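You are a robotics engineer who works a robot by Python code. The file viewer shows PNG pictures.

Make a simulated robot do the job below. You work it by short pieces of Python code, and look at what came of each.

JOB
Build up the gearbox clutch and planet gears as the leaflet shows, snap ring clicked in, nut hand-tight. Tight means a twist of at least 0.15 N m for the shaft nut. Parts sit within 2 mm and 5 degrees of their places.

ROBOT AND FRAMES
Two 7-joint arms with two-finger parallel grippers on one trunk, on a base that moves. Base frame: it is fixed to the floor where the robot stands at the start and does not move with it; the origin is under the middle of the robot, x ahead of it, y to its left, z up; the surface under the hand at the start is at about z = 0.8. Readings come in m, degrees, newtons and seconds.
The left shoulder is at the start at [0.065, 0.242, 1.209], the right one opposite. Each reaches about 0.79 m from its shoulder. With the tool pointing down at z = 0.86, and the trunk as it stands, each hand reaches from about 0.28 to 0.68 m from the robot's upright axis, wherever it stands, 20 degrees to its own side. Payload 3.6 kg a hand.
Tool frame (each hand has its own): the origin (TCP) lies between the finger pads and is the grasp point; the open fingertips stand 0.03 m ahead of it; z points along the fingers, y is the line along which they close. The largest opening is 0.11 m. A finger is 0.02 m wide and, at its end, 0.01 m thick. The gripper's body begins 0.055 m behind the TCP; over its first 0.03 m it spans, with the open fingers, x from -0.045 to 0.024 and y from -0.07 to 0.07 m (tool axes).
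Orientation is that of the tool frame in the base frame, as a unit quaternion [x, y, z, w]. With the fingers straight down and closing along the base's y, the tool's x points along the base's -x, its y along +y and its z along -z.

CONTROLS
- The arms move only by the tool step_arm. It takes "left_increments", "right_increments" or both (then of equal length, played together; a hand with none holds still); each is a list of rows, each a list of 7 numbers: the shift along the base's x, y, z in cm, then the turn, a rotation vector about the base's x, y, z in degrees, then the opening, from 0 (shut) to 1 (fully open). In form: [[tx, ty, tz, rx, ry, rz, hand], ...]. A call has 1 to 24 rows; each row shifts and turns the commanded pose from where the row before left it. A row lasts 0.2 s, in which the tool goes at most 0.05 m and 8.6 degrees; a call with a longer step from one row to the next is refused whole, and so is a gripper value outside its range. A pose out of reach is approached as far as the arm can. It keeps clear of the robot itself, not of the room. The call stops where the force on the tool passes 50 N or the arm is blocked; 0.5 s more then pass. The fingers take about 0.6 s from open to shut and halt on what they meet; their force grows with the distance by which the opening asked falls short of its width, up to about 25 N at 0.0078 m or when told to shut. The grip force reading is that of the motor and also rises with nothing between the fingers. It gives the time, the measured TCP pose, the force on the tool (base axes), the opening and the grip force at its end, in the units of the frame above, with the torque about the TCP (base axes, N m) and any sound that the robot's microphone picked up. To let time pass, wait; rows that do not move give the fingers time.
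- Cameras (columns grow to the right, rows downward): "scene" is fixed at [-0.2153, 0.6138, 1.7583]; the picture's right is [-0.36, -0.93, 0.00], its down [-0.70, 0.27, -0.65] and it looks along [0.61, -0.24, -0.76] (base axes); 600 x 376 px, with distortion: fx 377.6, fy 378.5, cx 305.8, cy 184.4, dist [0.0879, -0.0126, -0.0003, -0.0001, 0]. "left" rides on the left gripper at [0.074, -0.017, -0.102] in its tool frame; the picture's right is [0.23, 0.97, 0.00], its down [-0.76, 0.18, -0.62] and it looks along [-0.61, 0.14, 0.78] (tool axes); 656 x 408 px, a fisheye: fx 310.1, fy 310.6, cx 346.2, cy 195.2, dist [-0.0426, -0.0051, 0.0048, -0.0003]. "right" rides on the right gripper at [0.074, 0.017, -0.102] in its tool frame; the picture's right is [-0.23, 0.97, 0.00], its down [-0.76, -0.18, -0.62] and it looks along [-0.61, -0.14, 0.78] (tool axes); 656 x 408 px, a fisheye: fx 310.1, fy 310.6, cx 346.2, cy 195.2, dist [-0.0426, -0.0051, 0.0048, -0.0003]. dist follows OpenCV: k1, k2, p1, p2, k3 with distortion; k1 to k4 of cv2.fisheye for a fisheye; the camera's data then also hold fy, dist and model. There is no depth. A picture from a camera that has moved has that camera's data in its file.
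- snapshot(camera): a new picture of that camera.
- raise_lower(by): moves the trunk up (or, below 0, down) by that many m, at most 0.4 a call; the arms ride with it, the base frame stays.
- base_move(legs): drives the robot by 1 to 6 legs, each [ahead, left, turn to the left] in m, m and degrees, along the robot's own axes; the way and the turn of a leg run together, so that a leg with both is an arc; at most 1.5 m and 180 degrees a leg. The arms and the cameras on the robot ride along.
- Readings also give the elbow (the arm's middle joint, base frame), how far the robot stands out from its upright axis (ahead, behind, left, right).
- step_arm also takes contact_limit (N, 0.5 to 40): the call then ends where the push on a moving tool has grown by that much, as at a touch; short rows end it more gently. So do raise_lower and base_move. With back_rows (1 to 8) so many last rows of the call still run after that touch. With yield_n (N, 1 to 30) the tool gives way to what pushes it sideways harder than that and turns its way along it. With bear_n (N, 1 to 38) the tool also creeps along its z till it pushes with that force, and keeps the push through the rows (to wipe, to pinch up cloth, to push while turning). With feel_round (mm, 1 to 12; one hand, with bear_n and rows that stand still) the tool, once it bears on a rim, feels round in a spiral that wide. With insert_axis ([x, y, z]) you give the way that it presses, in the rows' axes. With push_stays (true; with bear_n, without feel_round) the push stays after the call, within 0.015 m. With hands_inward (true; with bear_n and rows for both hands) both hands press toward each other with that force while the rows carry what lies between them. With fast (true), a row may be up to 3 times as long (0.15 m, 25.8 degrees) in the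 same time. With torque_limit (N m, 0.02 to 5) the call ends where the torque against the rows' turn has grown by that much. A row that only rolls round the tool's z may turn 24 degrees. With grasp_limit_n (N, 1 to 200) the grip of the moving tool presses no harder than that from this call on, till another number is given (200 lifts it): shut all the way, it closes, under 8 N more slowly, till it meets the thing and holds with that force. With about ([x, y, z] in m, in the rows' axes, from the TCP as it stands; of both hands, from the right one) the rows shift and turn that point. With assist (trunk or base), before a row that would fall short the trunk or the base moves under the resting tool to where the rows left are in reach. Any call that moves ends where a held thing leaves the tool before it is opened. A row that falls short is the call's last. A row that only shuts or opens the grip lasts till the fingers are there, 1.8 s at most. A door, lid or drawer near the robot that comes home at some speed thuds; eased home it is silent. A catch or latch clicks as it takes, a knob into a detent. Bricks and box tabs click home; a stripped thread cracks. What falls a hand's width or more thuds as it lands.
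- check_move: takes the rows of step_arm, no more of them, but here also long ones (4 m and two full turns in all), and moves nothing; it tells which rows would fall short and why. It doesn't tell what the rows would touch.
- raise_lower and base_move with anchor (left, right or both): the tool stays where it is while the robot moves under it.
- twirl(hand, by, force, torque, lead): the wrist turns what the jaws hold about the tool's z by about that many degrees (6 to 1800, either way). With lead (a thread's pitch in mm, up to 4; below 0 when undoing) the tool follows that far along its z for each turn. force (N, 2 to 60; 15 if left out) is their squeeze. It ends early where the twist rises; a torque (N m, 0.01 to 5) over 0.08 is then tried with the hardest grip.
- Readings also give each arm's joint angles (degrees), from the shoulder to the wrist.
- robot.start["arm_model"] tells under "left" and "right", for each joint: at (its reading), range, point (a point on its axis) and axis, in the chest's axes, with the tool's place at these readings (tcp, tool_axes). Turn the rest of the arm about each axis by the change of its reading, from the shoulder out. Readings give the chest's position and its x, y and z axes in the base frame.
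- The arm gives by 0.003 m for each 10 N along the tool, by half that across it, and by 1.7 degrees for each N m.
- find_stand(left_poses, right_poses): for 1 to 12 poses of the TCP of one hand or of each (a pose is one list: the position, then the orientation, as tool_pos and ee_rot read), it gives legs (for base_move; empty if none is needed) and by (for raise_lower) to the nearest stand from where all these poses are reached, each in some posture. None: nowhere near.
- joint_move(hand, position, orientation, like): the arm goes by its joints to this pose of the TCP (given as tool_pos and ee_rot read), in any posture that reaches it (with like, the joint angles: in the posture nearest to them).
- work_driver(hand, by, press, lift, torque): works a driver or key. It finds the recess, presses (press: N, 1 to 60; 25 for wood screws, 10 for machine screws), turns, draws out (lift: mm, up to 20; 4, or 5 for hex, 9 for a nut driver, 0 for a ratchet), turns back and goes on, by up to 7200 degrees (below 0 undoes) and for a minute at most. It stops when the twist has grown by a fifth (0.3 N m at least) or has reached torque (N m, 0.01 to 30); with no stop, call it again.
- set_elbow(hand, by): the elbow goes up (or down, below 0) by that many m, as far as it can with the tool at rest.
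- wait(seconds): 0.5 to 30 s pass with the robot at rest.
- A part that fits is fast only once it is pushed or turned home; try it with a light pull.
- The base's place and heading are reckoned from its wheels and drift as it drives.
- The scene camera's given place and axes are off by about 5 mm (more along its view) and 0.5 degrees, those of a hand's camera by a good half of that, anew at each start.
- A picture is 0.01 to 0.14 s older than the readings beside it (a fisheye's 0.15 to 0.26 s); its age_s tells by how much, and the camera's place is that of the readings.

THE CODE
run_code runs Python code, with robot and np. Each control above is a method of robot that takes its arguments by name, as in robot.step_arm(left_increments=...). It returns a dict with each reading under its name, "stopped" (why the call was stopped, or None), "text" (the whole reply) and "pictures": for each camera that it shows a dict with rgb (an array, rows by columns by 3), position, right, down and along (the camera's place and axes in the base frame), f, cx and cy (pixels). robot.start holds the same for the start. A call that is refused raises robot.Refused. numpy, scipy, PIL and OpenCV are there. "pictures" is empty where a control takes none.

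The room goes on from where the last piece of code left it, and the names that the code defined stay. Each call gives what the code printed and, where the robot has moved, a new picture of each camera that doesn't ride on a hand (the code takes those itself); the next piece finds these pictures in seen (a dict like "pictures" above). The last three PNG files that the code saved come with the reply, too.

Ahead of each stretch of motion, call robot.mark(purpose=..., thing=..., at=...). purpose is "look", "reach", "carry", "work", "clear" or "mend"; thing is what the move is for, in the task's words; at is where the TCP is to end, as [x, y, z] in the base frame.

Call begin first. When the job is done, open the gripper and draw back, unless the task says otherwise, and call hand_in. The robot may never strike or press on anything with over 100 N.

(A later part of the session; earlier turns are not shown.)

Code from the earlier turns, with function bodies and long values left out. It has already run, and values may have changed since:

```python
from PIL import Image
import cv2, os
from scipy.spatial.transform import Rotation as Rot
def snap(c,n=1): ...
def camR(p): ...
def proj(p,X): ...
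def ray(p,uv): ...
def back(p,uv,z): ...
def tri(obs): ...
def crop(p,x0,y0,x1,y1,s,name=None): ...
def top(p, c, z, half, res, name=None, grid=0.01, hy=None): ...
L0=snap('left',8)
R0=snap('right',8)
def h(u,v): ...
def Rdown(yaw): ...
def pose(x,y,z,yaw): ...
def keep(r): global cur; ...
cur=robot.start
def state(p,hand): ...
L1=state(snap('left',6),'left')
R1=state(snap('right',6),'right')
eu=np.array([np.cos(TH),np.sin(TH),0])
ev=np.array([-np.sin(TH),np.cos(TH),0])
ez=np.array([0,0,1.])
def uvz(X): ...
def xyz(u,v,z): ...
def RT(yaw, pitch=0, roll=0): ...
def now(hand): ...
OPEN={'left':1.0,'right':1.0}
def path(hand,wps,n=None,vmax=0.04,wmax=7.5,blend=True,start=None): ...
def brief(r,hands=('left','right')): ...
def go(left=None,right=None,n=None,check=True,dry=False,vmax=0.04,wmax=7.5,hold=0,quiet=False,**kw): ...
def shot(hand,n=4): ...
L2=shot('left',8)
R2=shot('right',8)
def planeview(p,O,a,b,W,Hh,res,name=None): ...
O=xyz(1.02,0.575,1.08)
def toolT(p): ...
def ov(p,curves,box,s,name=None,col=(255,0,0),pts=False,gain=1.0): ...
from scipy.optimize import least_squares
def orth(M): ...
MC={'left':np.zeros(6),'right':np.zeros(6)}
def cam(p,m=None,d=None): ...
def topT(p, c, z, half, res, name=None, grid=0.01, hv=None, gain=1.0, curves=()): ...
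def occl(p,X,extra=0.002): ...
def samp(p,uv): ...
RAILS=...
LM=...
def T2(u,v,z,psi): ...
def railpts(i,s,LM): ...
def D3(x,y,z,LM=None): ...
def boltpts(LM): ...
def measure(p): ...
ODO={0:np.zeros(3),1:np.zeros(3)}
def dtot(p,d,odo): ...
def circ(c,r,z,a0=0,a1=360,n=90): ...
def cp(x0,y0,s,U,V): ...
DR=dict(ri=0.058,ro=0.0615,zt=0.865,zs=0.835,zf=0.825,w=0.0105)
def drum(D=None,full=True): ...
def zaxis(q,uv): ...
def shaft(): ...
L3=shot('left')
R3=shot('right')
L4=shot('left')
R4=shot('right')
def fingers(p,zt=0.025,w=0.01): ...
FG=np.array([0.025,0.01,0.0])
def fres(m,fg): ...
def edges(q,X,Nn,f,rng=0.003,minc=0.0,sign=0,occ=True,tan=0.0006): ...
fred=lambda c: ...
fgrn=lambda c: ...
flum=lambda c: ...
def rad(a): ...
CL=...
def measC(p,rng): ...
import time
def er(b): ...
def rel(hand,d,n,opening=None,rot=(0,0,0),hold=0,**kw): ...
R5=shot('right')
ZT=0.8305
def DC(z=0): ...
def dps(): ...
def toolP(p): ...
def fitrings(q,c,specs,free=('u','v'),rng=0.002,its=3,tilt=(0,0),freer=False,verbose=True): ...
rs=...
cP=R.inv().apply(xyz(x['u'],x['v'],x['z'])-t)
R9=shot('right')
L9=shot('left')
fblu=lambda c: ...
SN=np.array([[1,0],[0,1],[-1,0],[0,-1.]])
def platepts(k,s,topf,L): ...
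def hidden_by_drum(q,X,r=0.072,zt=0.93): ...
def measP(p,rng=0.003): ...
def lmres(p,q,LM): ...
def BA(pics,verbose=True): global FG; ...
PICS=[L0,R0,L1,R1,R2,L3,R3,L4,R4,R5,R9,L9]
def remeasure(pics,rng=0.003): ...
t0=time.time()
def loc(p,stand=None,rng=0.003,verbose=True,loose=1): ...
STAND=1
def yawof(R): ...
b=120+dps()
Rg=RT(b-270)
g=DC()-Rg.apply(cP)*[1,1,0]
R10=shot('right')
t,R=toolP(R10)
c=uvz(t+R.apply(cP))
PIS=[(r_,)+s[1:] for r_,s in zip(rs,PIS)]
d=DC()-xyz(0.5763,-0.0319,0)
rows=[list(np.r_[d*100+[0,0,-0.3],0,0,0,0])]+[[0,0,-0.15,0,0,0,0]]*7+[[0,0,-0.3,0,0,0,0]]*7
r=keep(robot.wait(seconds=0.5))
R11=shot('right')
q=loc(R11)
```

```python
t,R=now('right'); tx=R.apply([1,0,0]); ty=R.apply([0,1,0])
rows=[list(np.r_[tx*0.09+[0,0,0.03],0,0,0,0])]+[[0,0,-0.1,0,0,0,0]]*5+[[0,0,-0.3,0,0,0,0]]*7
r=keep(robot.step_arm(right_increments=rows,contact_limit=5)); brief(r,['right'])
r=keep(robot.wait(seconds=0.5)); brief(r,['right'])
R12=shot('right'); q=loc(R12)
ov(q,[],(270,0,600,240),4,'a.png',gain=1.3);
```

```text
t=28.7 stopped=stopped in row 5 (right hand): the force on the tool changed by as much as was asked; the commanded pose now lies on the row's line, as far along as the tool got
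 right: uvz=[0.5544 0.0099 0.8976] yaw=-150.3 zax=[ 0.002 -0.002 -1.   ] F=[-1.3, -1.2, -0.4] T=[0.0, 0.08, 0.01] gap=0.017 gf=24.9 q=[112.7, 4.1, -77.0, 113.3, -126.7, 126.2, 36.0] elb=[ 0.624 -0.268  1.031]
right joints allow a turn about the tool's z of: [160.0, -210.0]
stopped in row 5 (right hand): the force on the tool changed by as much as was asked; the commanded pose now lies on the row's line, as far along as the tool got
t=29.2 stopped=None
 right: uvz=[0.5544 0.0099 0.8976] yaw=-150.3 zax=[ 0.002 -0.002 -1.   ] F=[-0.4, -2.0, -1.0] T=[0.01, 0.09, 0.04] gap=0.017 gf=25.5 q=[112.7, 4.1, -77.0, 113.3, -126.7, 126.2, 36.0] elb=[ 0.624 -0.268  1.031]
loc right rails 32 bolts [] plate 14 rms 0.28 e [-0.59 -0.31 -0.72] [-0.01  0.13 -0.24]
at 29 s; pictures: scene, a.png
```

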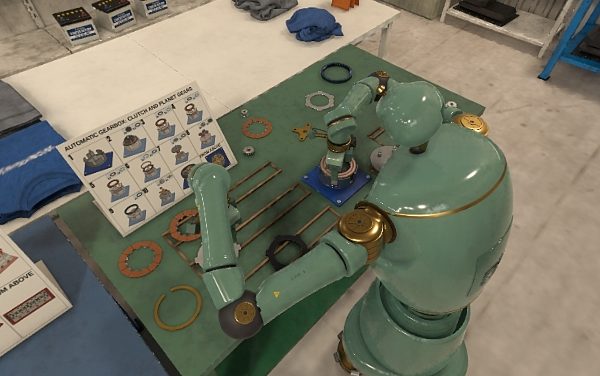

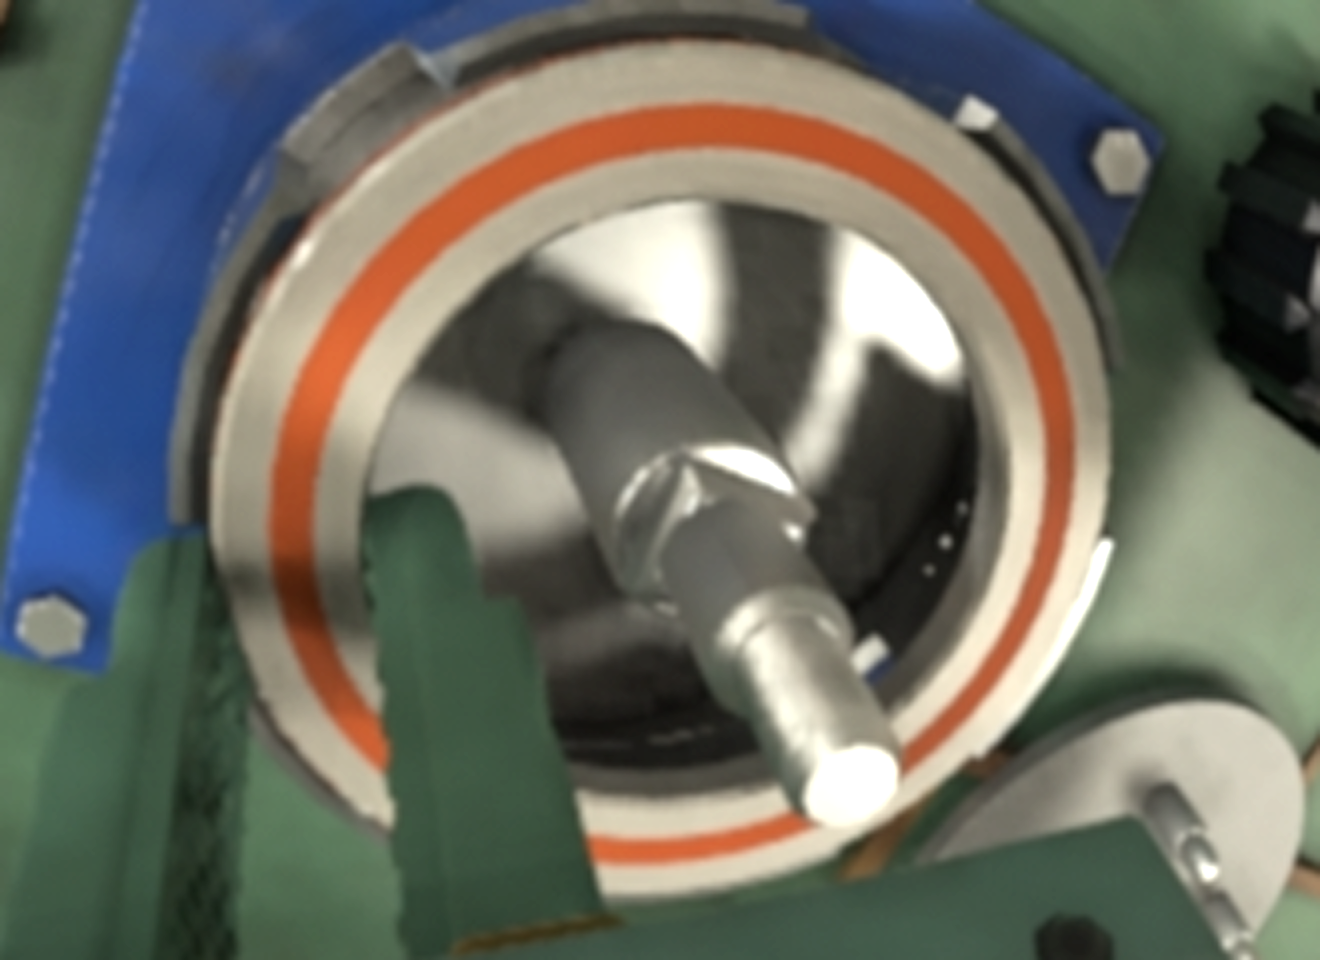

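```python
rows=[list(np.r_[-tx*0.045,0,0,0,0])]+[[0,0,-0.06,0,0,0,0]]*3+[[0,0,0,0,0,0,0]]*4
r=keep(robot.step_arm(right_increments=rows)); brief(r,['right'])
t,R=now('right'); print('tool F',R.inv().apply(r['right_contact_force']).round(2),'T',R.inv().apply(r['right_wrist_torque']).round(3))
R13=shot('right'); q=loc(R13); t,R=toolP(R13); c=uvz(t+R.apply(cP)); print('tcp',uvz(t),yawof(R),'ring',c,'drum',LM['dc'])
x,_=fitrings(q,c,PIS[:2],('u','v','a','b'))
ov(q,[circ(LM['dc'],0.0585,0.870),circ(LM['dc'],0.0625,0.870)],(270,0,600,240),4,'a.png',gain=1.3);
```

```text
t=30.8 stopped=None
 right: uvz=[0.5542 0.0096 0.8972] yaw=-150.3 zax=[ 0.  0. -1.] F=[-0.8, -1.6, 3.8] T=[0.04, 0.08, 0.03] gap=0.017 gf=25.1 q=[112.6, 4.2, -77.0, 113.4, -126.8, 126.0, 36.0] elb=[ 0.619 -0.265  1.028]
right joints allow a turn about the tool's z of: [160.0, -220.0]
tool F [-1.77  0.26 -3.8 ] T [ 0.088 -0.013 -0.03 ]
loc right rails 30 bolts [] plate 14 rms 0.3 e [-0.43 -0.22 -0.87] [-0.03  0.1  -0.23]
tcp [0.55381843 0.00933264 0.89632704] -150.50580381364685 ring [ 0.57727704 -0.03246217  0.87660779] drum [ 0.57685681 -0.03272296]
{'u': 0.577, 'v': -0.0324, 'z': 0.8766, 'a': 0.0011, 'b': -0.0051} [0.0463 0.0504] [60, 61] mad px 0.26
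at 31 s; pictures: scene, a.png
```

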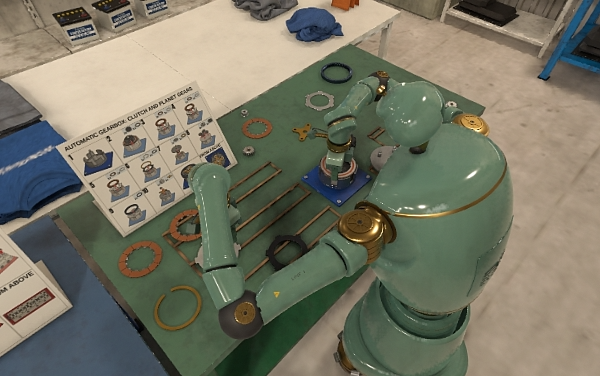

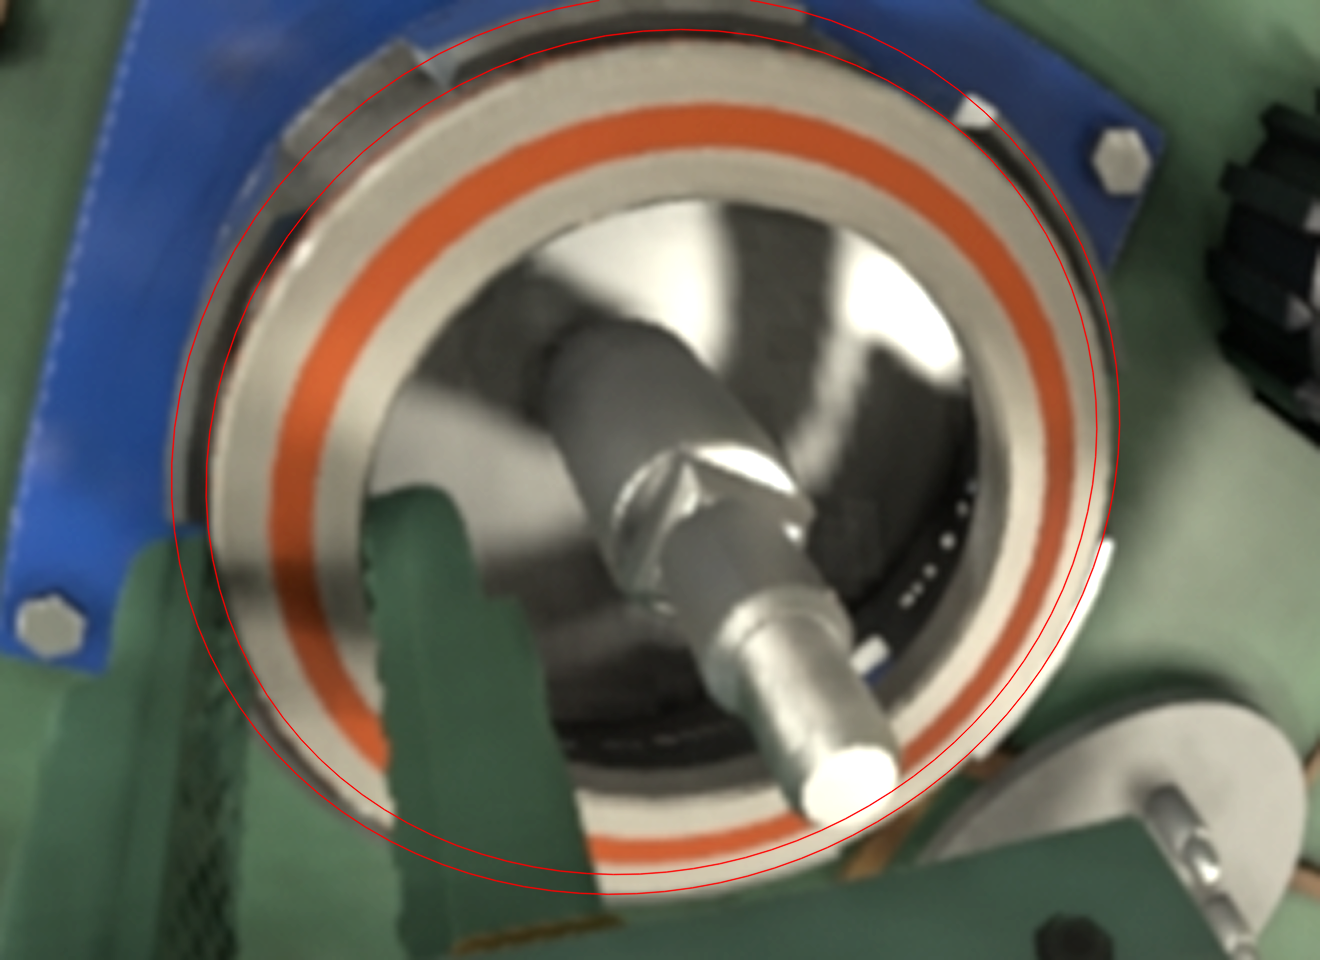

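```python
robot.mark(purpose='clear',thing='piston ring',at=list(now('right')[0]+0.06*ez))
rows=[list(np.r_[-tx*0.025+[0,0,0.15],0,0,0,0])]+[[0,0,0,0,0,0,0]]+[[0,0,0,0,0,0,0.25]]*3
r=keep(robot.step_arm(right_increments=rows)); OPEN['right']=0.25; brief(r,['right'])
R14=shot('right'); q=loc(R14)
x,_=fitrings(q,[*LM['dc'],0.839],PIS[:2],('u','v','z'),rng=0.003)
ov(q,[],(270,0,600,240),4,'a.png',gain=1.3);
```

```text
t=32.3 stopped=None
 right: uvz=[0.5532 0.009  0.8955] yaw=-150.3 zax=[ 0.002  0.002 -1.   ] F=[1.1, -0.1, 0.1] T=[-0.03, 0.01, -0.01] gap=0.0268 gf=0.1 q=[112.6, 4.3, -76.9, 113.7, -126.8, 126.0, 36.2] elb=[ 0.624 -0.266  1.029]
right joints allow a turn about the tool's z of: [160.0, -220.0]
loc right rails 28 bolts [] plate 14 rms 0.3 e [-0.   -0.42 -0.14] [-0.06  0.08 -0.24]
{'u': 0.5767, 'v': -0.0328, 'z': 0.8397, 'a': 0.0, 'b': 0.0} [0.0463 0.0504] [65, 66] mad px 0.16
at 32 s; pictures: scene, a.png
```

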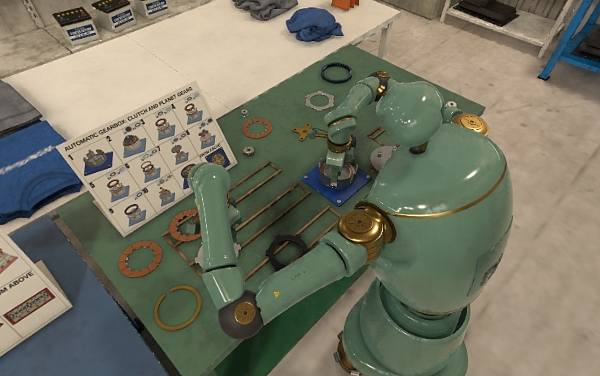

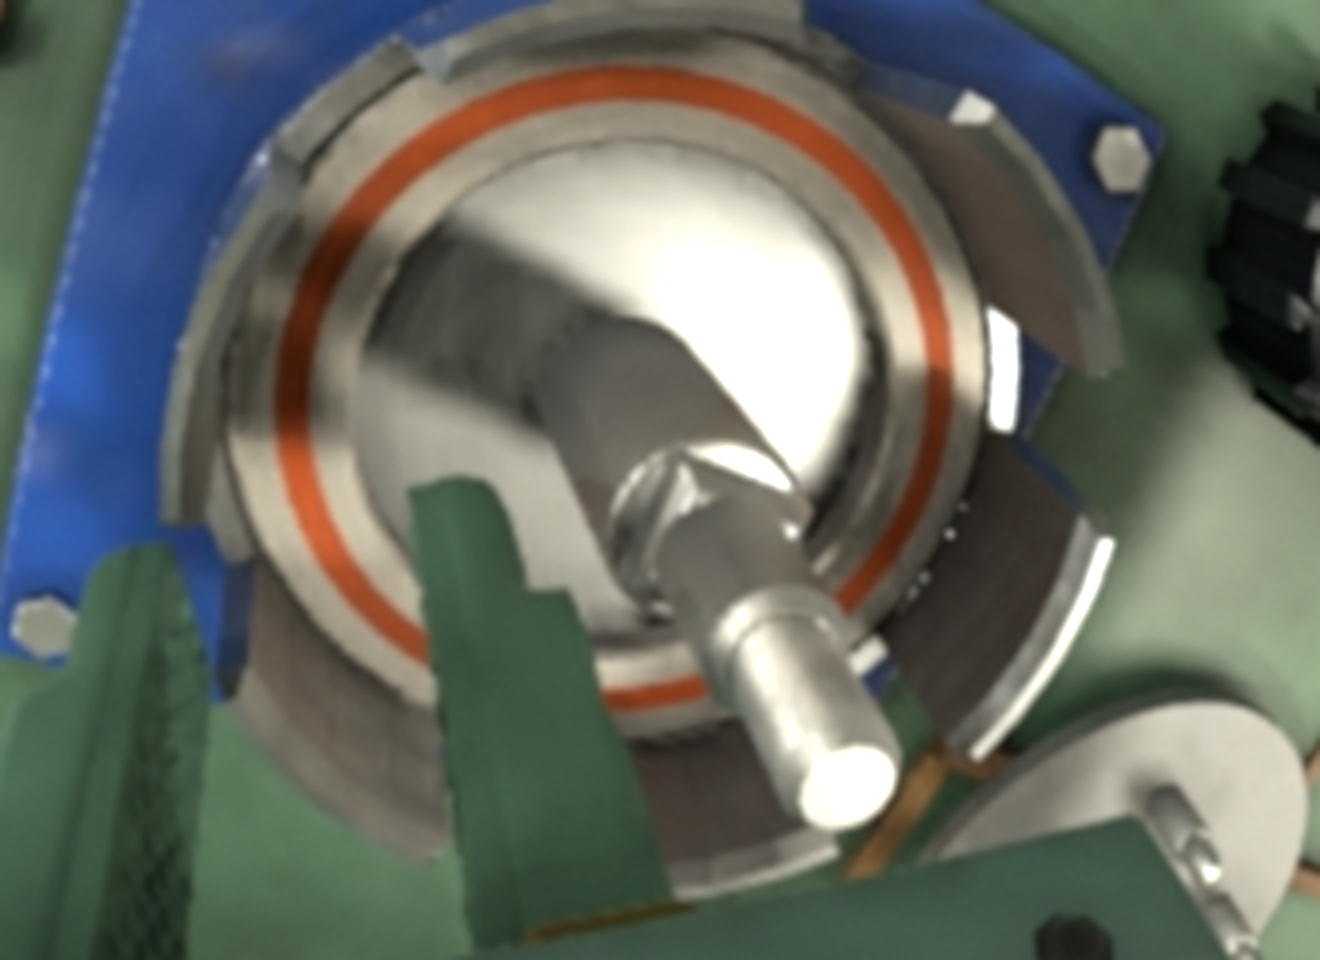

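```python
HB=[0.6565,-0.178]
for p in (R0,R1,R2,R9):
    q=cam(p)
    x,rs_=fitrings(q,[0.658,-0.178,0.847],[(0.0125,0,flum,1,0.03)],('u','v'),rng=0.005,its=4,freer=True)
    print(uvz(q['position']).round(3))
a=[topT(cam(p),HB,0.847,0.055,0.0002,gain=2.5) for p in (R1,R2,R9)]
Image.fromarray(np.hstack(a)).save('a.png')
im=planeview(L2,O-ev*0.125+b_*0.06,-ev,b_,0.18,0.05,0.00012) if 'b_' in globals() else None
b_=xyz(0.87,0.575,0.81)-O; b_/=np.linalg.norm(b_)
im=planeview(L2,O-ev*0.13+b_*0.06,-ev,b_,0.17,0.055,0.00011).astype(np.float32)
im2=planeview(L2,O-ev*0.03+b_*0.148,-ev,b_,0.17,0.055,0.00011).astype(np.float32)
im=np.vstack([im,im2]); im=np.clip(im+1.5*(im-cv2.GaussianBlur(im,(0,0),9)),0,255)
Image.fromarray((255*(im/255)**0.7).astype(np.uint8)).save('b.png')
```

```text
{'u': 0.6604, 'v': -0.1794, 'z': 0.847, 'a': 0.0, 'b': 0.0} [0.0117] [89] mad px 0.14
[ 0.319 -0.118  1.283]
{'u': 0.6629, 'v': -0.1785, 'z': 0.847, 'a': 0.0, 'b': 0.0} [0.0122] [90] mad px 0.13
[ 5.100e-01 -1.000e-03  1.283e+00]
{'u': 0.661, 'v': -0.1781, 'z': 0.847, 'a': 0.0, 'b': 0.0} [0.0123] [72] mad px 0.11
[ 0.482 -0.043  1.103]
{'u': 0.6637, 'v': -0.1776, 'z': 0.847, 'a': 0.0, 'b': 0.0} [0.0123] [90] mad px 0.08
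[0.625 0.03  1.078]
at 32 s; pictures: a.png, b.png
```

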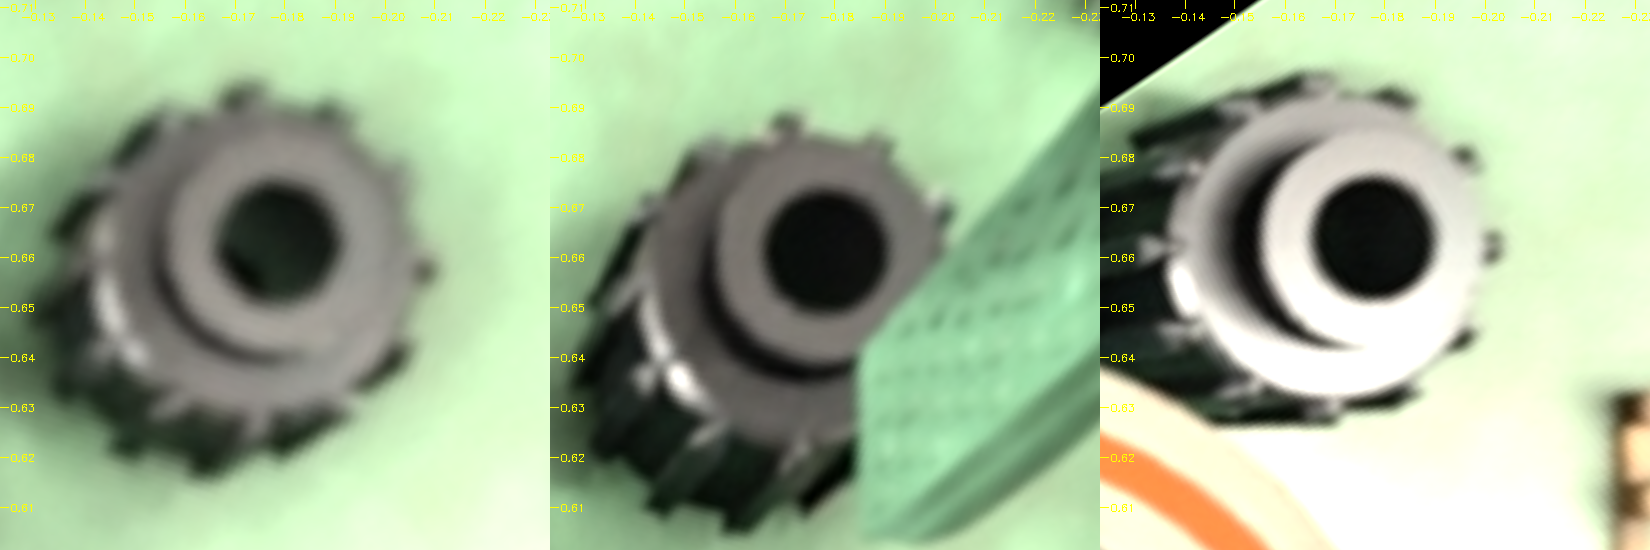

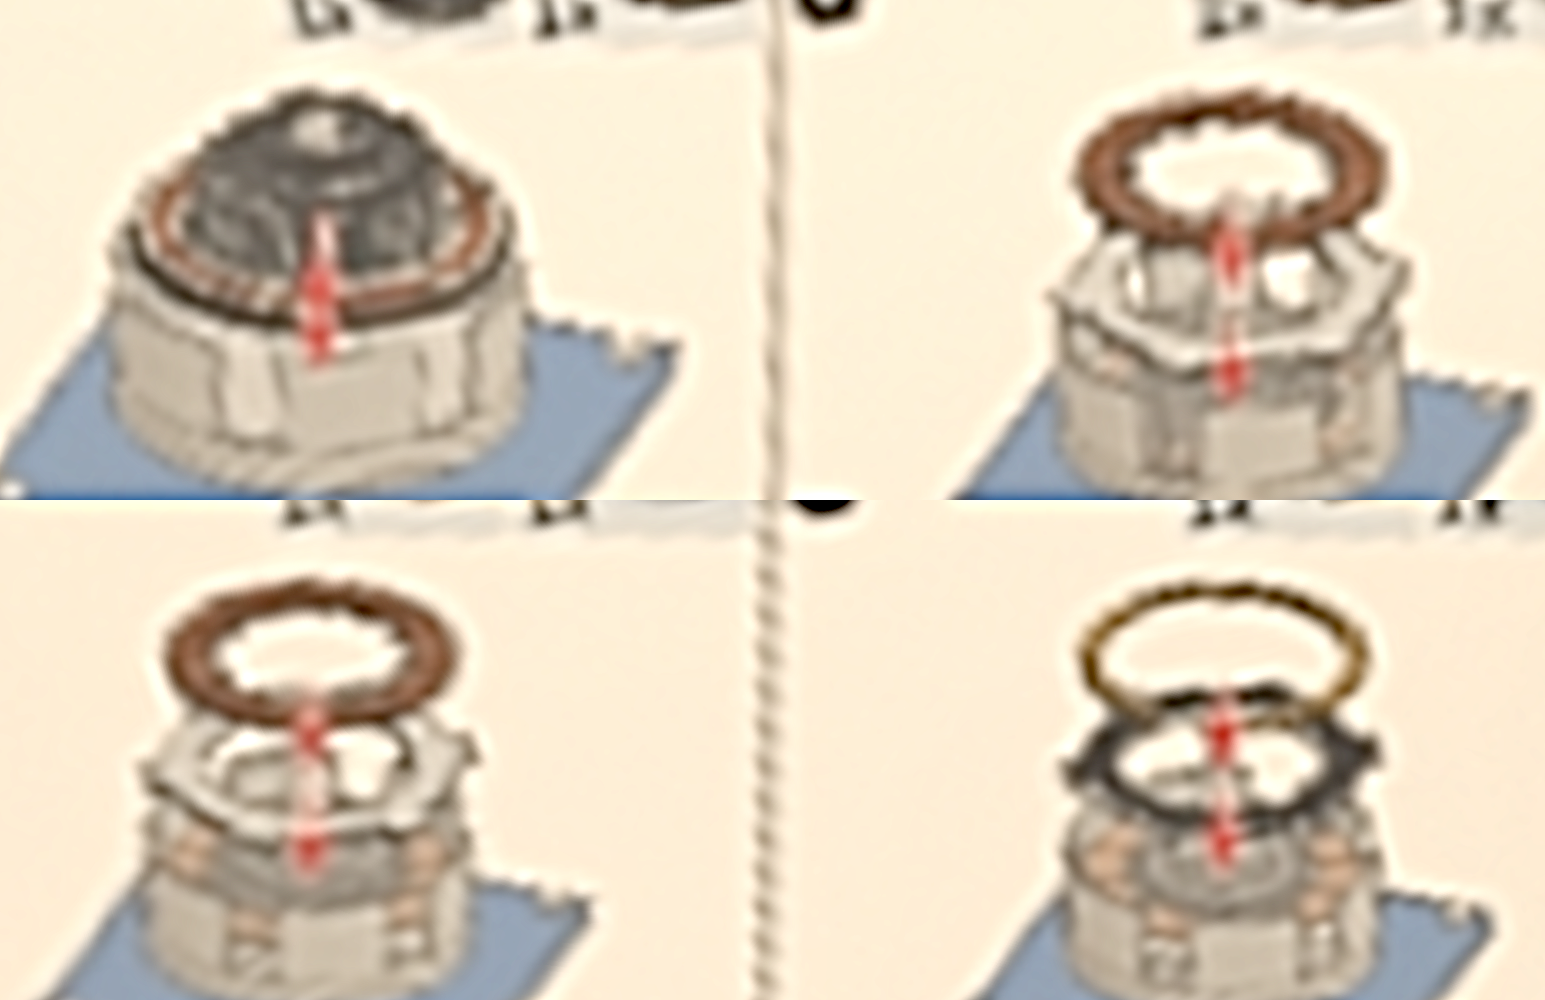

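```python
PICS+=[R10,R14]; R10['skipC']=R14['skipC']=True
HB=np.array([0.6638,-0.1803]); Rg=RT(-150)
robot.mark(purpose='reach',thing='hub',at=list(xyz(*HB,0.8615)))
p,R=now('right')
r=go(right=[(p+0.065*ez,Rg,0.25),(xyz(0.60,-0.07,0.968),Rg,0.4),(xyz(0.655,-0.165,0.94),Rg,0.6),(xyz(*HB,0.895),Rg,0.6)],hold=2)
R15=shot('right'); q=loc(R15)
x,rs_=fitrings(q,[*HB,0.8435],[(0.0125,0,flum,1,0.03),(0.022,0,flum,0,0.01)],('u','v'),rng=0.003,its=4,freer=True)
ov(q,[circ([x['u'],x['v']],r_,0.8435) for r_ in rs_]+[circ([x['u'],x['v']],0.033,0.8335),circ([x['u'],x['v']],0.0375,0.8035)],(200,0,520,240),4,'a.png',gain=2);
```

```text
t=35.5 stopped=None
 right: uvz=[ 0.6642 -0.1809  0.8971] yaw=-150.3 zax=[ 0.    -0.002 -1.   ] F=[-0.5, 0.1, 0.2] T=[0.0, 0.04, 0.01] gap=0.0666 gf=0.1 q=[116.3, 39.9, -81.9, 114.9, -123.1, 122.8, 3.8] elb=[ 0.566 -0.448  1.037]
right joints allow a turn about the tool's z of: [190.0, -180.0]
loc right rails 3 bolts [1] plate 12 rms 0.22 e [ 0.54 -0.18 -0.29] [-0.1  -0.11 -0.07]
{'u': 0.6647, 'v': -0.1804, 'z': 0.8435, 'a': 0.0, 'b': 0.0} [0.013 0.022] [85, 90] mad px 0.15
at 36 s; pictures: scene, a.png
```

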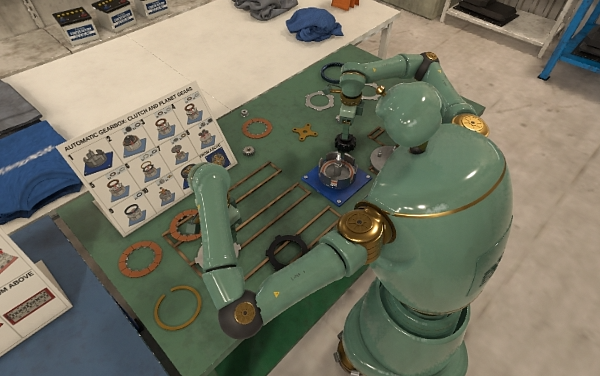

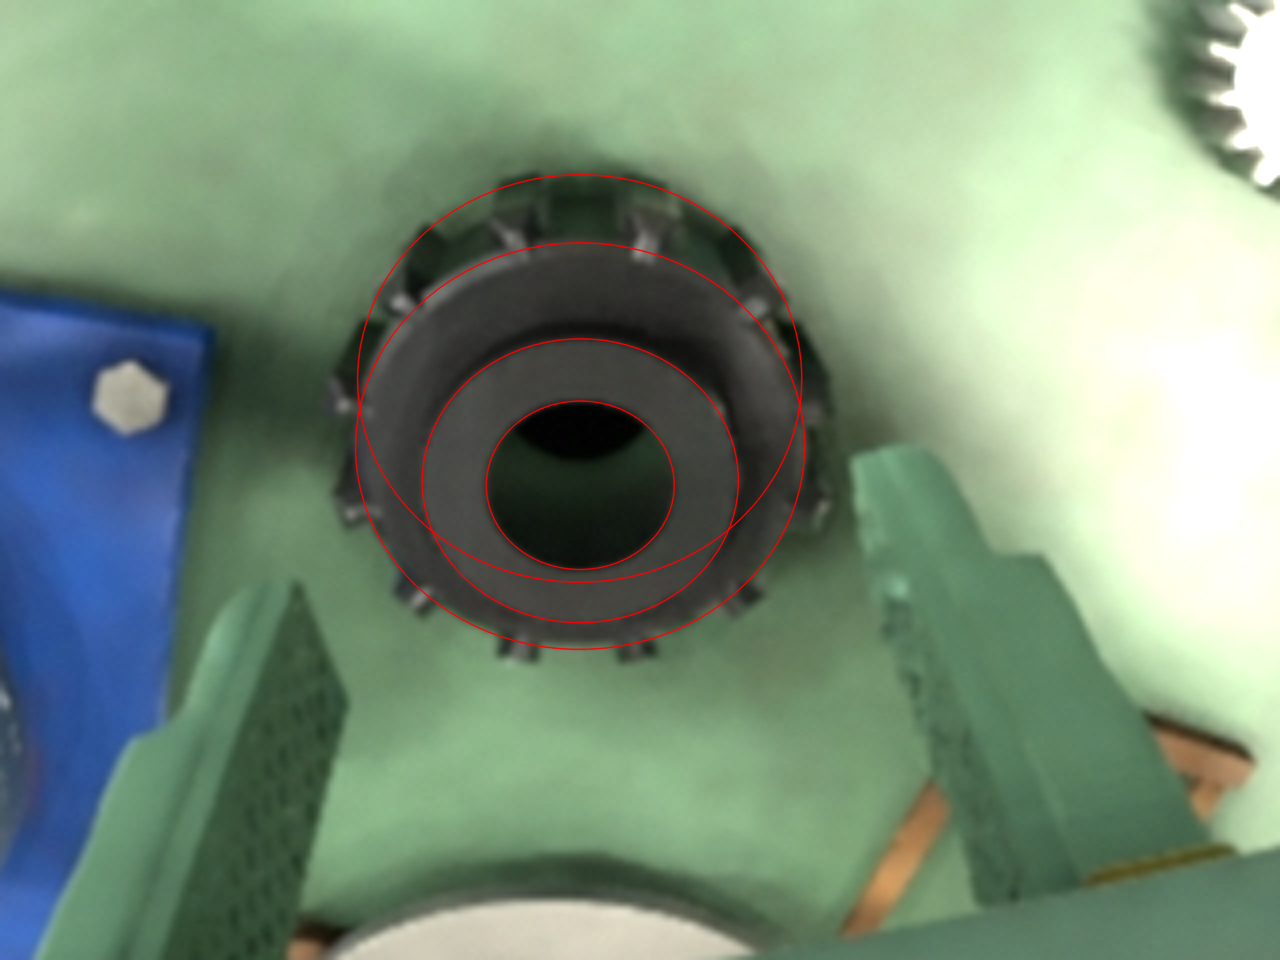

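```python
EST={}
def raw(hand): return np.array(cur[hand+'_tool_pos'],float),Rot.from_quat(cur[hand+'_ee_rot'])
BIAS={'left':np.zeros(6),'right':np.zeros(6)}
def read(hand):
    t,R=raw(hand); d=dtot({'tcp':t},BIAS[hand],ODO[STAND]); return t+d[:3],Rot.from_rotvec(d[3:])*R
def now(hand): return EST.get(hand) or read(hand)
def usepic(p): EST[p['hand']]=toolP(p)
def step(rows,**kw):
    """rows: dict hand -> list of rows (in the landmark frame)"""
    st={k:now(k) for k in rows}; Z=Rot.from_rotvec([0,0,-ODO[STAND][2]])
    send={k+'_increments':[list(map(float,np.r_[Z.apply(x[:3]),Z.apply(x[3:6]),x[6]])) for x in v] for k,v in rows.items()}
    r=keep(robot.step_arm(**send,**kw))
    for k,v in rows.items():
        OPEN[k]=v[-1][6]; t,R=st[k]
        for x in v: t=t+np.array(x[:3])/100; R=Rot.from_rotvec(np.radians(x[3:6]))*R
        tm,Rm=read(k); dR=(Rm*R.inv()).as_rotvec()
        if r['stopped'] or any(x in kw for x in ('bear_n','yield_n','about')) or np.linalg.norm(tm-t)>0.003 or np.linalg.norm(dR)>0.015: EST[k]=(tm,Rm)
        else: EST[k]=(t+0.2*(tm-t),Rot.from_rotvec(0.2*dR)*R)
    return r
def go(left=None,right=None,n=None,check=True,dry=False,vmax=0.04,wmax=7.5,hold=0,quiet=False,tail=None,**kw):
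    H={k:v for k,v in (('left',left),('right',right)) if v}
    N=max([path(k,v,'need',vmax,wmax) for k,v in H.items()]+[n or 0])
    rows={k:path(k,v,N,vmax,wmax) for k,v in H.items()}
    for k in rows:
        if tail and k in tail: rows[k]+=tail[k]
    N=max(len(v) for v in rows.values())+hold
    for k in rows: rows[k]+= [[0,0,0,0,0,0,rows[k][-1][6]]]*(N-len(rows[k]))
    if check or dry:
        ck={}; m=int(np.ceil(N/24))
        for k,v in rows.items():
            o=[]
            for i in range(0,N,m):
                g=v[i:i+m]; R=Rot.identity()
                for x in g: R=Rot.from_rotvec(np.radians(x[3:6]))*R
                o.append(list(map(float,list(np.sum([x[:3] for x in g],0))+list(np.degrees(R.as_rotvec()))+[g[-1][6]])))
            ck[k+'_increments']=o
        t=robot.check_move(**ck)['text']
        if dry: print(N,t); return t
        if 'every row is in reach' not in t: raise RuntimeError('NOT MOVED: '+t)
    for i in range(0,N,24):
        r=step({k:v[i:i+24] for k,v in rows.items()},**kw)
        if r['stopped']: break
    if not quiet: brief(r,list(H))
    return r
def rel(hand,d,n,opening=None,rot=(0,0,0),hold=0,**kw):
    o=OPEN[hand] if opening is None else opening
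    r=step({hand:[list(map(float,np.r_[np.array(d,float)*100/n,np.array(rot,float)/n,o]))]*n+[[0,0,0,0,0,0,float(o)]]*hold},**kw); brief(r,[hand]); return r
def still(o,n): return [[0,0,0,0,0,0,o]]*n
usepic(R15); HB=np.array([x['u'],x['v']]); Rg=RT(-150)
r=go(right=[(xyz(*HB,0.8625),Rg,0.52)],n=4,tail={'right':still(0.52,1)+still(0,3)})
R16=shot('right'); q=loc(R16)
HUB=[(0.013,0,flum,1,0.03),(0.022,0,flum,0,0.01)]
x,_=fitrings(q,[*HB,0.8435],HUB,('u','v','z'),rng=0.002)
t,R=toolP(R16); cH=R.inv().apply(xyz(x['u'],x['v'],x['z'])-t); print(uvz(t),cH)
topT(q,[x['u'],x['v']],0.8335,0.05,0.0001,'a.png',gain=2.2);
```

```text
t=37.5 stopped=None
 right: uvz=[ 0.663  -0.1795  0.8634] yaw=-149.8 zax=[-0.002 -0.002 -1.   ] F=[-0.5, 1.8, 1.1] T=[-0.07, -0.06, 0.0] gap=0.0437 gf=25.2 q=[112.1, 40.2, -83.4, 116.3, -125.5, 119.2, 5.7] elb=[ 0.564 -0.449  1.02 ]
right joints allow a turn about the tool's z of: [190.0, -180.0]
loc right rails 0 bolts [1] plate 10 rms 0.82 e [ 1.01 -0.48 -0.33] [-0.04 -0.03  0.01]
{'u': 0.6643, 'v': -0.1796, 'z': 0.8438, 'a': 0.0, 'b': 0.0} [0.013 0.022] [65, 53] mad px 0.12
[ 0.66397228 -0.18002299  0.8630658 ] [ 0.00060384 -0.0002407   0.01926673]
at 38 s; pictures: scene, a.png
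```

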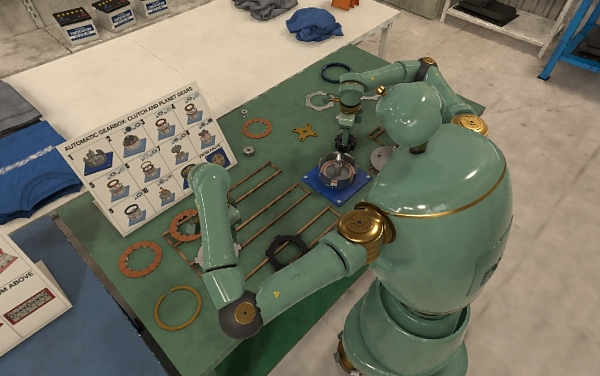

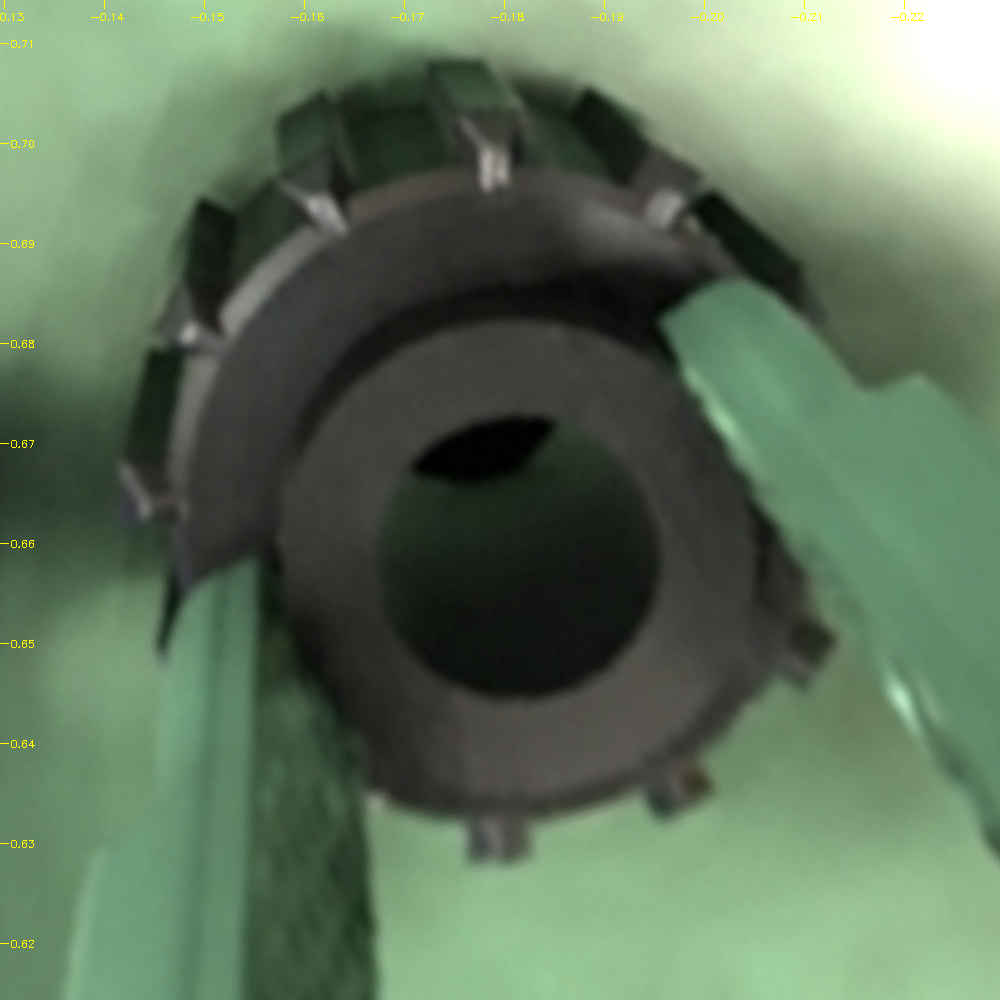

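```python
usepic(R16); p,R=now('right'); Rg=RT(-150.4); g=DC()-Rg.apply(cH)*[1,1,0]
robot.mark(purpose='carry',thing='hub',at=list(g+0.892*ez))
r=go(right=[(p+0.085*ez,Rg),(0.7*p+0.3*g+(0.998-0.7*p[2])*ez,Rg),(g+0.998*ez,Rg)],vmax=0.03,tail={'right':still(0,1)+[[0,0,-1.2,0,0,0,0]]*4},hold=2)
R17=shot('right'); q=loc(R17); t,R=toolP(R17); c=uvz(t+R.apply(cH))
x,_=fitrings(q,c,HUB,('u','v'),rng=0.002); print(c,LM['dc'])
ov(q,drum()+shaft(),(200,0,520,240),4,'a.png',gain=1.6);
```

```text
t=41.3 stopped=None
 right: uvz=[ 0.5755 -0.0333  0.9493] yaw=-150.1 zax=[-0.002  0.002 -1.   ] F=[1.3, 0.5, -5.6] T=[0.0, -0.04, 0.01] gap=0.0437 gf=24.3 q=[120.2, 12.4, -73.6, 113.3, -119.4, 128.8, 28.1] elb=[ 0.617 -0.308  1.07 ]
right joints allow a turn about the tool's z of: [160.0, -200.0]
loc right rails 30 bolts [1] plate 20 rms 0.37 e [0.6  0.28 0.36] [-0.02 -0.05 -0.35]
{'u': 0.5764, 'v': -0.0325, 'z': 0.9304, 'a': 0.0, 'b': 0.0} [0.013 0.022] [52, 44] mad px 0.16
[ 0.57644131 -0.03250297  0.93039781] [ 0.57685681 -0.03272296]
at 41 s; pictures: scene, a.png
```

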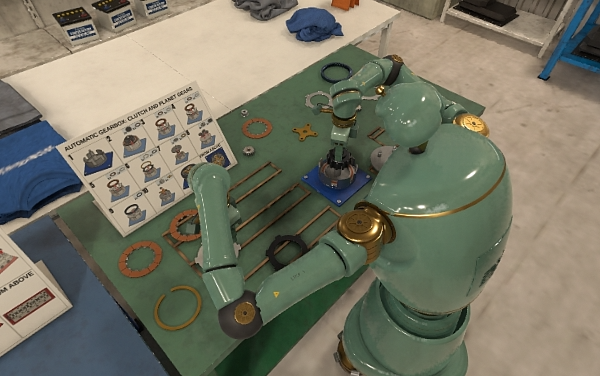

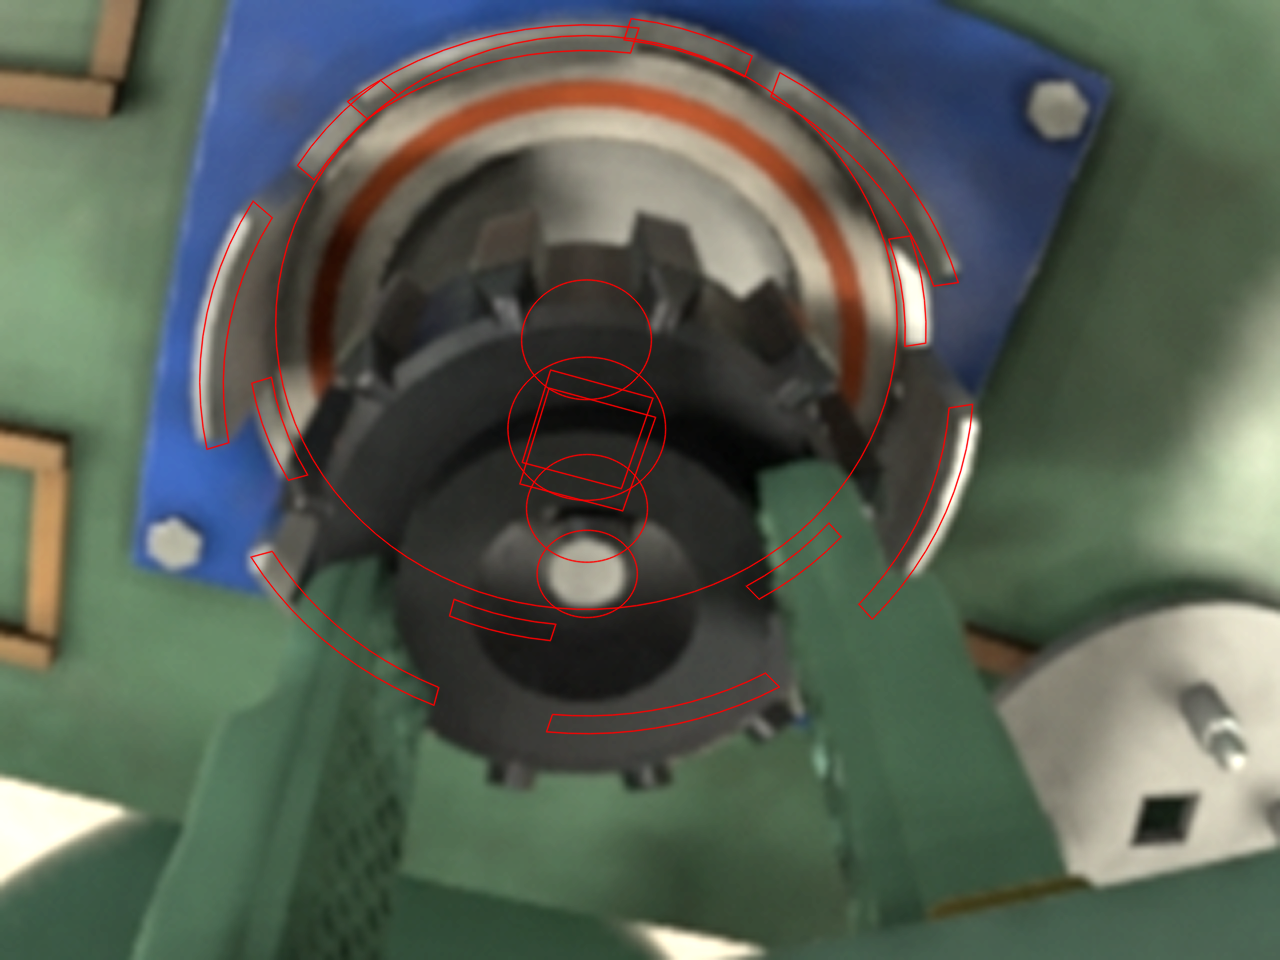

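```python
usepic(R17)
d=DC()-xyz(x['u'],x['v'],0)
rows=[list(np.r_[d*100+[0,0,-0.5],0,0,0,0])]+[[0,0,-0.5,0,0,0,0]]*9+[[0,0,-0.15,0,0,0,0]]*9
r=step({'right':rows},contact_limit=12); brief(r,['right'])
```

```text
t=45.6 stopped=stopped in row 19 (right hand): the force on the tool changed by as much as was asked; the commanded pose now lies on the row's line, as far along as the tool got
 right: uvz=[ 0.5773 -0.0327  0.8929] yaw=-150.6 zax=[-0.002 -0.    -1.   ] F=[-1.7, -1.1, -4.5] T=[-0.04, -0.03, 0.01] gap=0.0437 gf=25.1 q=[112.4, 12.9, -77.3, 116.8, -126.0, 125.6, 31.3] elb=[ 0.62  -0.313  1.026]
right joints allow a turn about the tool's z of: [160.0, -210.0]
stopped in row 19 (right hand): the force on the tool changed by as much as was asked; the commanded pose now lies on the row's line, as far along as the tool got
at 46 s; pictures: scene
```

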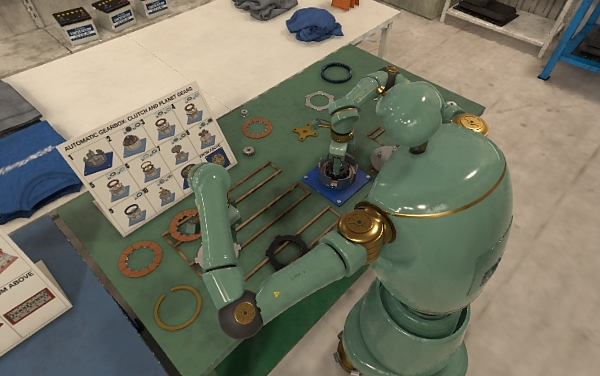

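```python
robot.mark(purpose='clear',thing='hub',at=list(DC(0.96)))
r=step({'right':still(0.52,2)+[[0,0,1.0,0,0,0,0.52]]+[[0,0,2.0,0,0,0,0.52]]*3+still(0.52,2)}); brief(r,['right'])
R18=shot('right'); q=loc(R18); usepic(R18)
x,_=fitrings(q,[*LM['dc'],0.8725],HUB,('u','v','z'),rng=0.002)
x2,_=fitrings(q,[*LM['dc'],0.8397],PIS[:2],('u','v','z'),rng=0.002)
def phase(q,c,r,z,n,f,dr=0.001,ang=None):
    a=np.arange(0,360,1.) if ang is None else np.asarray(ang,float); X=xyz(c[0],c[1],z)+r*rad(a); ok=~occl(q,X)
    v=np.mean([f(samp(q,proj(q,xyz(c[0],c[1],z)+(r+e)*rad(a)))) for e in (-dr,0,dr)],0)[ok]; t=np.radians(a[ok])
    A=np.stack([np.cos(n*t),np.sin(n*t),np.ones_like(t),np.cos(t),np.sin(t),np.cos(2*t),np.sin(2*t)],-1); k=np.linalg.lstsq(A,v,rcond=None)[0]
    return np.degrees(np.arctan2(k[1],k[0]))/n, np.hypot(k[0],k[1])/(np.std(v-A@k)+1e-9)
ngrn=lambda c:-fgrn(c)
STL=[(0.040,0,fgrn,-1,0.03),(0.057,0,fgrn,1,0.03)]
FRI=[(0.039,0,fred,1,0.08),(0.057,0,fred,-1,0.08)]
for nm,p,c in (('st2',R1,[0.908,-0.315,0.8065]),('st3',R1,[0.806,-0.497,0.8065]),('st1',L9,[0.626,0.42,0.8115])):
    xx,rr=fitrings(cam(p),c,STL,('u','v'),rng=0.005,its=4,freer=True); print(nm,phase(cam(p),[xx['u'],xx['v']],0.0612,c[2],6,ngrn))
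xx,rr=fitrings(cam(L9),[0.7708,0.4207,0.8118],FRI,('u','v'),freer=True); print('fr1',phase(cam(L9),[xx['u'],xx['v']],0.037,0.811,12,flum))
ov(q,[],(200,0,520,240),4,'a.png',gain=1.6);
```

```text
t=47.5 stopped=None
 right: uvz=[ 0.5755 -0.033   0.9624] yaw=-150.6 zax=[-0.004 -0.    -1.   ] F=[0.0, 0.0, -0.3] T=[-0.02, 0.0, 0.0] gap=0.058 gf=0.0 q=[121.3, 12.0, -72.6, 111.8, -119.2, 130.5, 27.0] elb=[ 0.614 -0.308  1.077]
right joints allow a turn about the tool's z of: [160.0, -200.0]
loc right rails 32 bolts [1, 3] plate 20 rms 0.37 e [ 1.02  1.   -0.73] [-0.02 -0.06 -0.24]
{'u': 0.5761, 'v': -0.0322, 'z': 0.8674, 'a': 0.0, 'b': 0.0} [0.013 0.022] [18, 66] mad px 0.36
{'u': 0.5771, 'v': -0.0328, 'z': 0.84, 'a': 0.0, 'b': 0.0} [0.0463 0.0504] [83, 83] mad px 0.27
{'u': 0.908, 'v': -0.315, 'z': 0.8065, 'a': 0.0, 'b': 0.0} [0.04  0.057] [0, 0] mad px 0.0
st2 (np.float64(-5.02562720938331), np.float64(6.15037220983807))
{'u': 0.7959, 'v': -0.4939, 'z': 0.8065, 'a': 0.0, 'b': 0.0} [0.031  0.0523] [0, 0] mad px 0.0
st3 (np.float64(-19.57340279317471), np.float64(1.6460503935053723))
{'u': 0.6304, 'v': 0.4218, 'z': 0.8115, 'a': 0.0, 'b': 0.0} [0.0395 0.058 ] [68, 37] mad px 0.23
st1 (np.float64(4.603761051010162), np.float64(2.034350034938206))
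{'u': 0.7708, 'v': 0.4208, 'z': 0.8118, 'a': 0.0, 'b': 0.0} [0.038  0.0578] [3, 45] mad px 0.14
fr1 (np.float64(2.5343111761256947), np.float64(2.285931151210596))
at 48 s; pictures: scene, a.png
```

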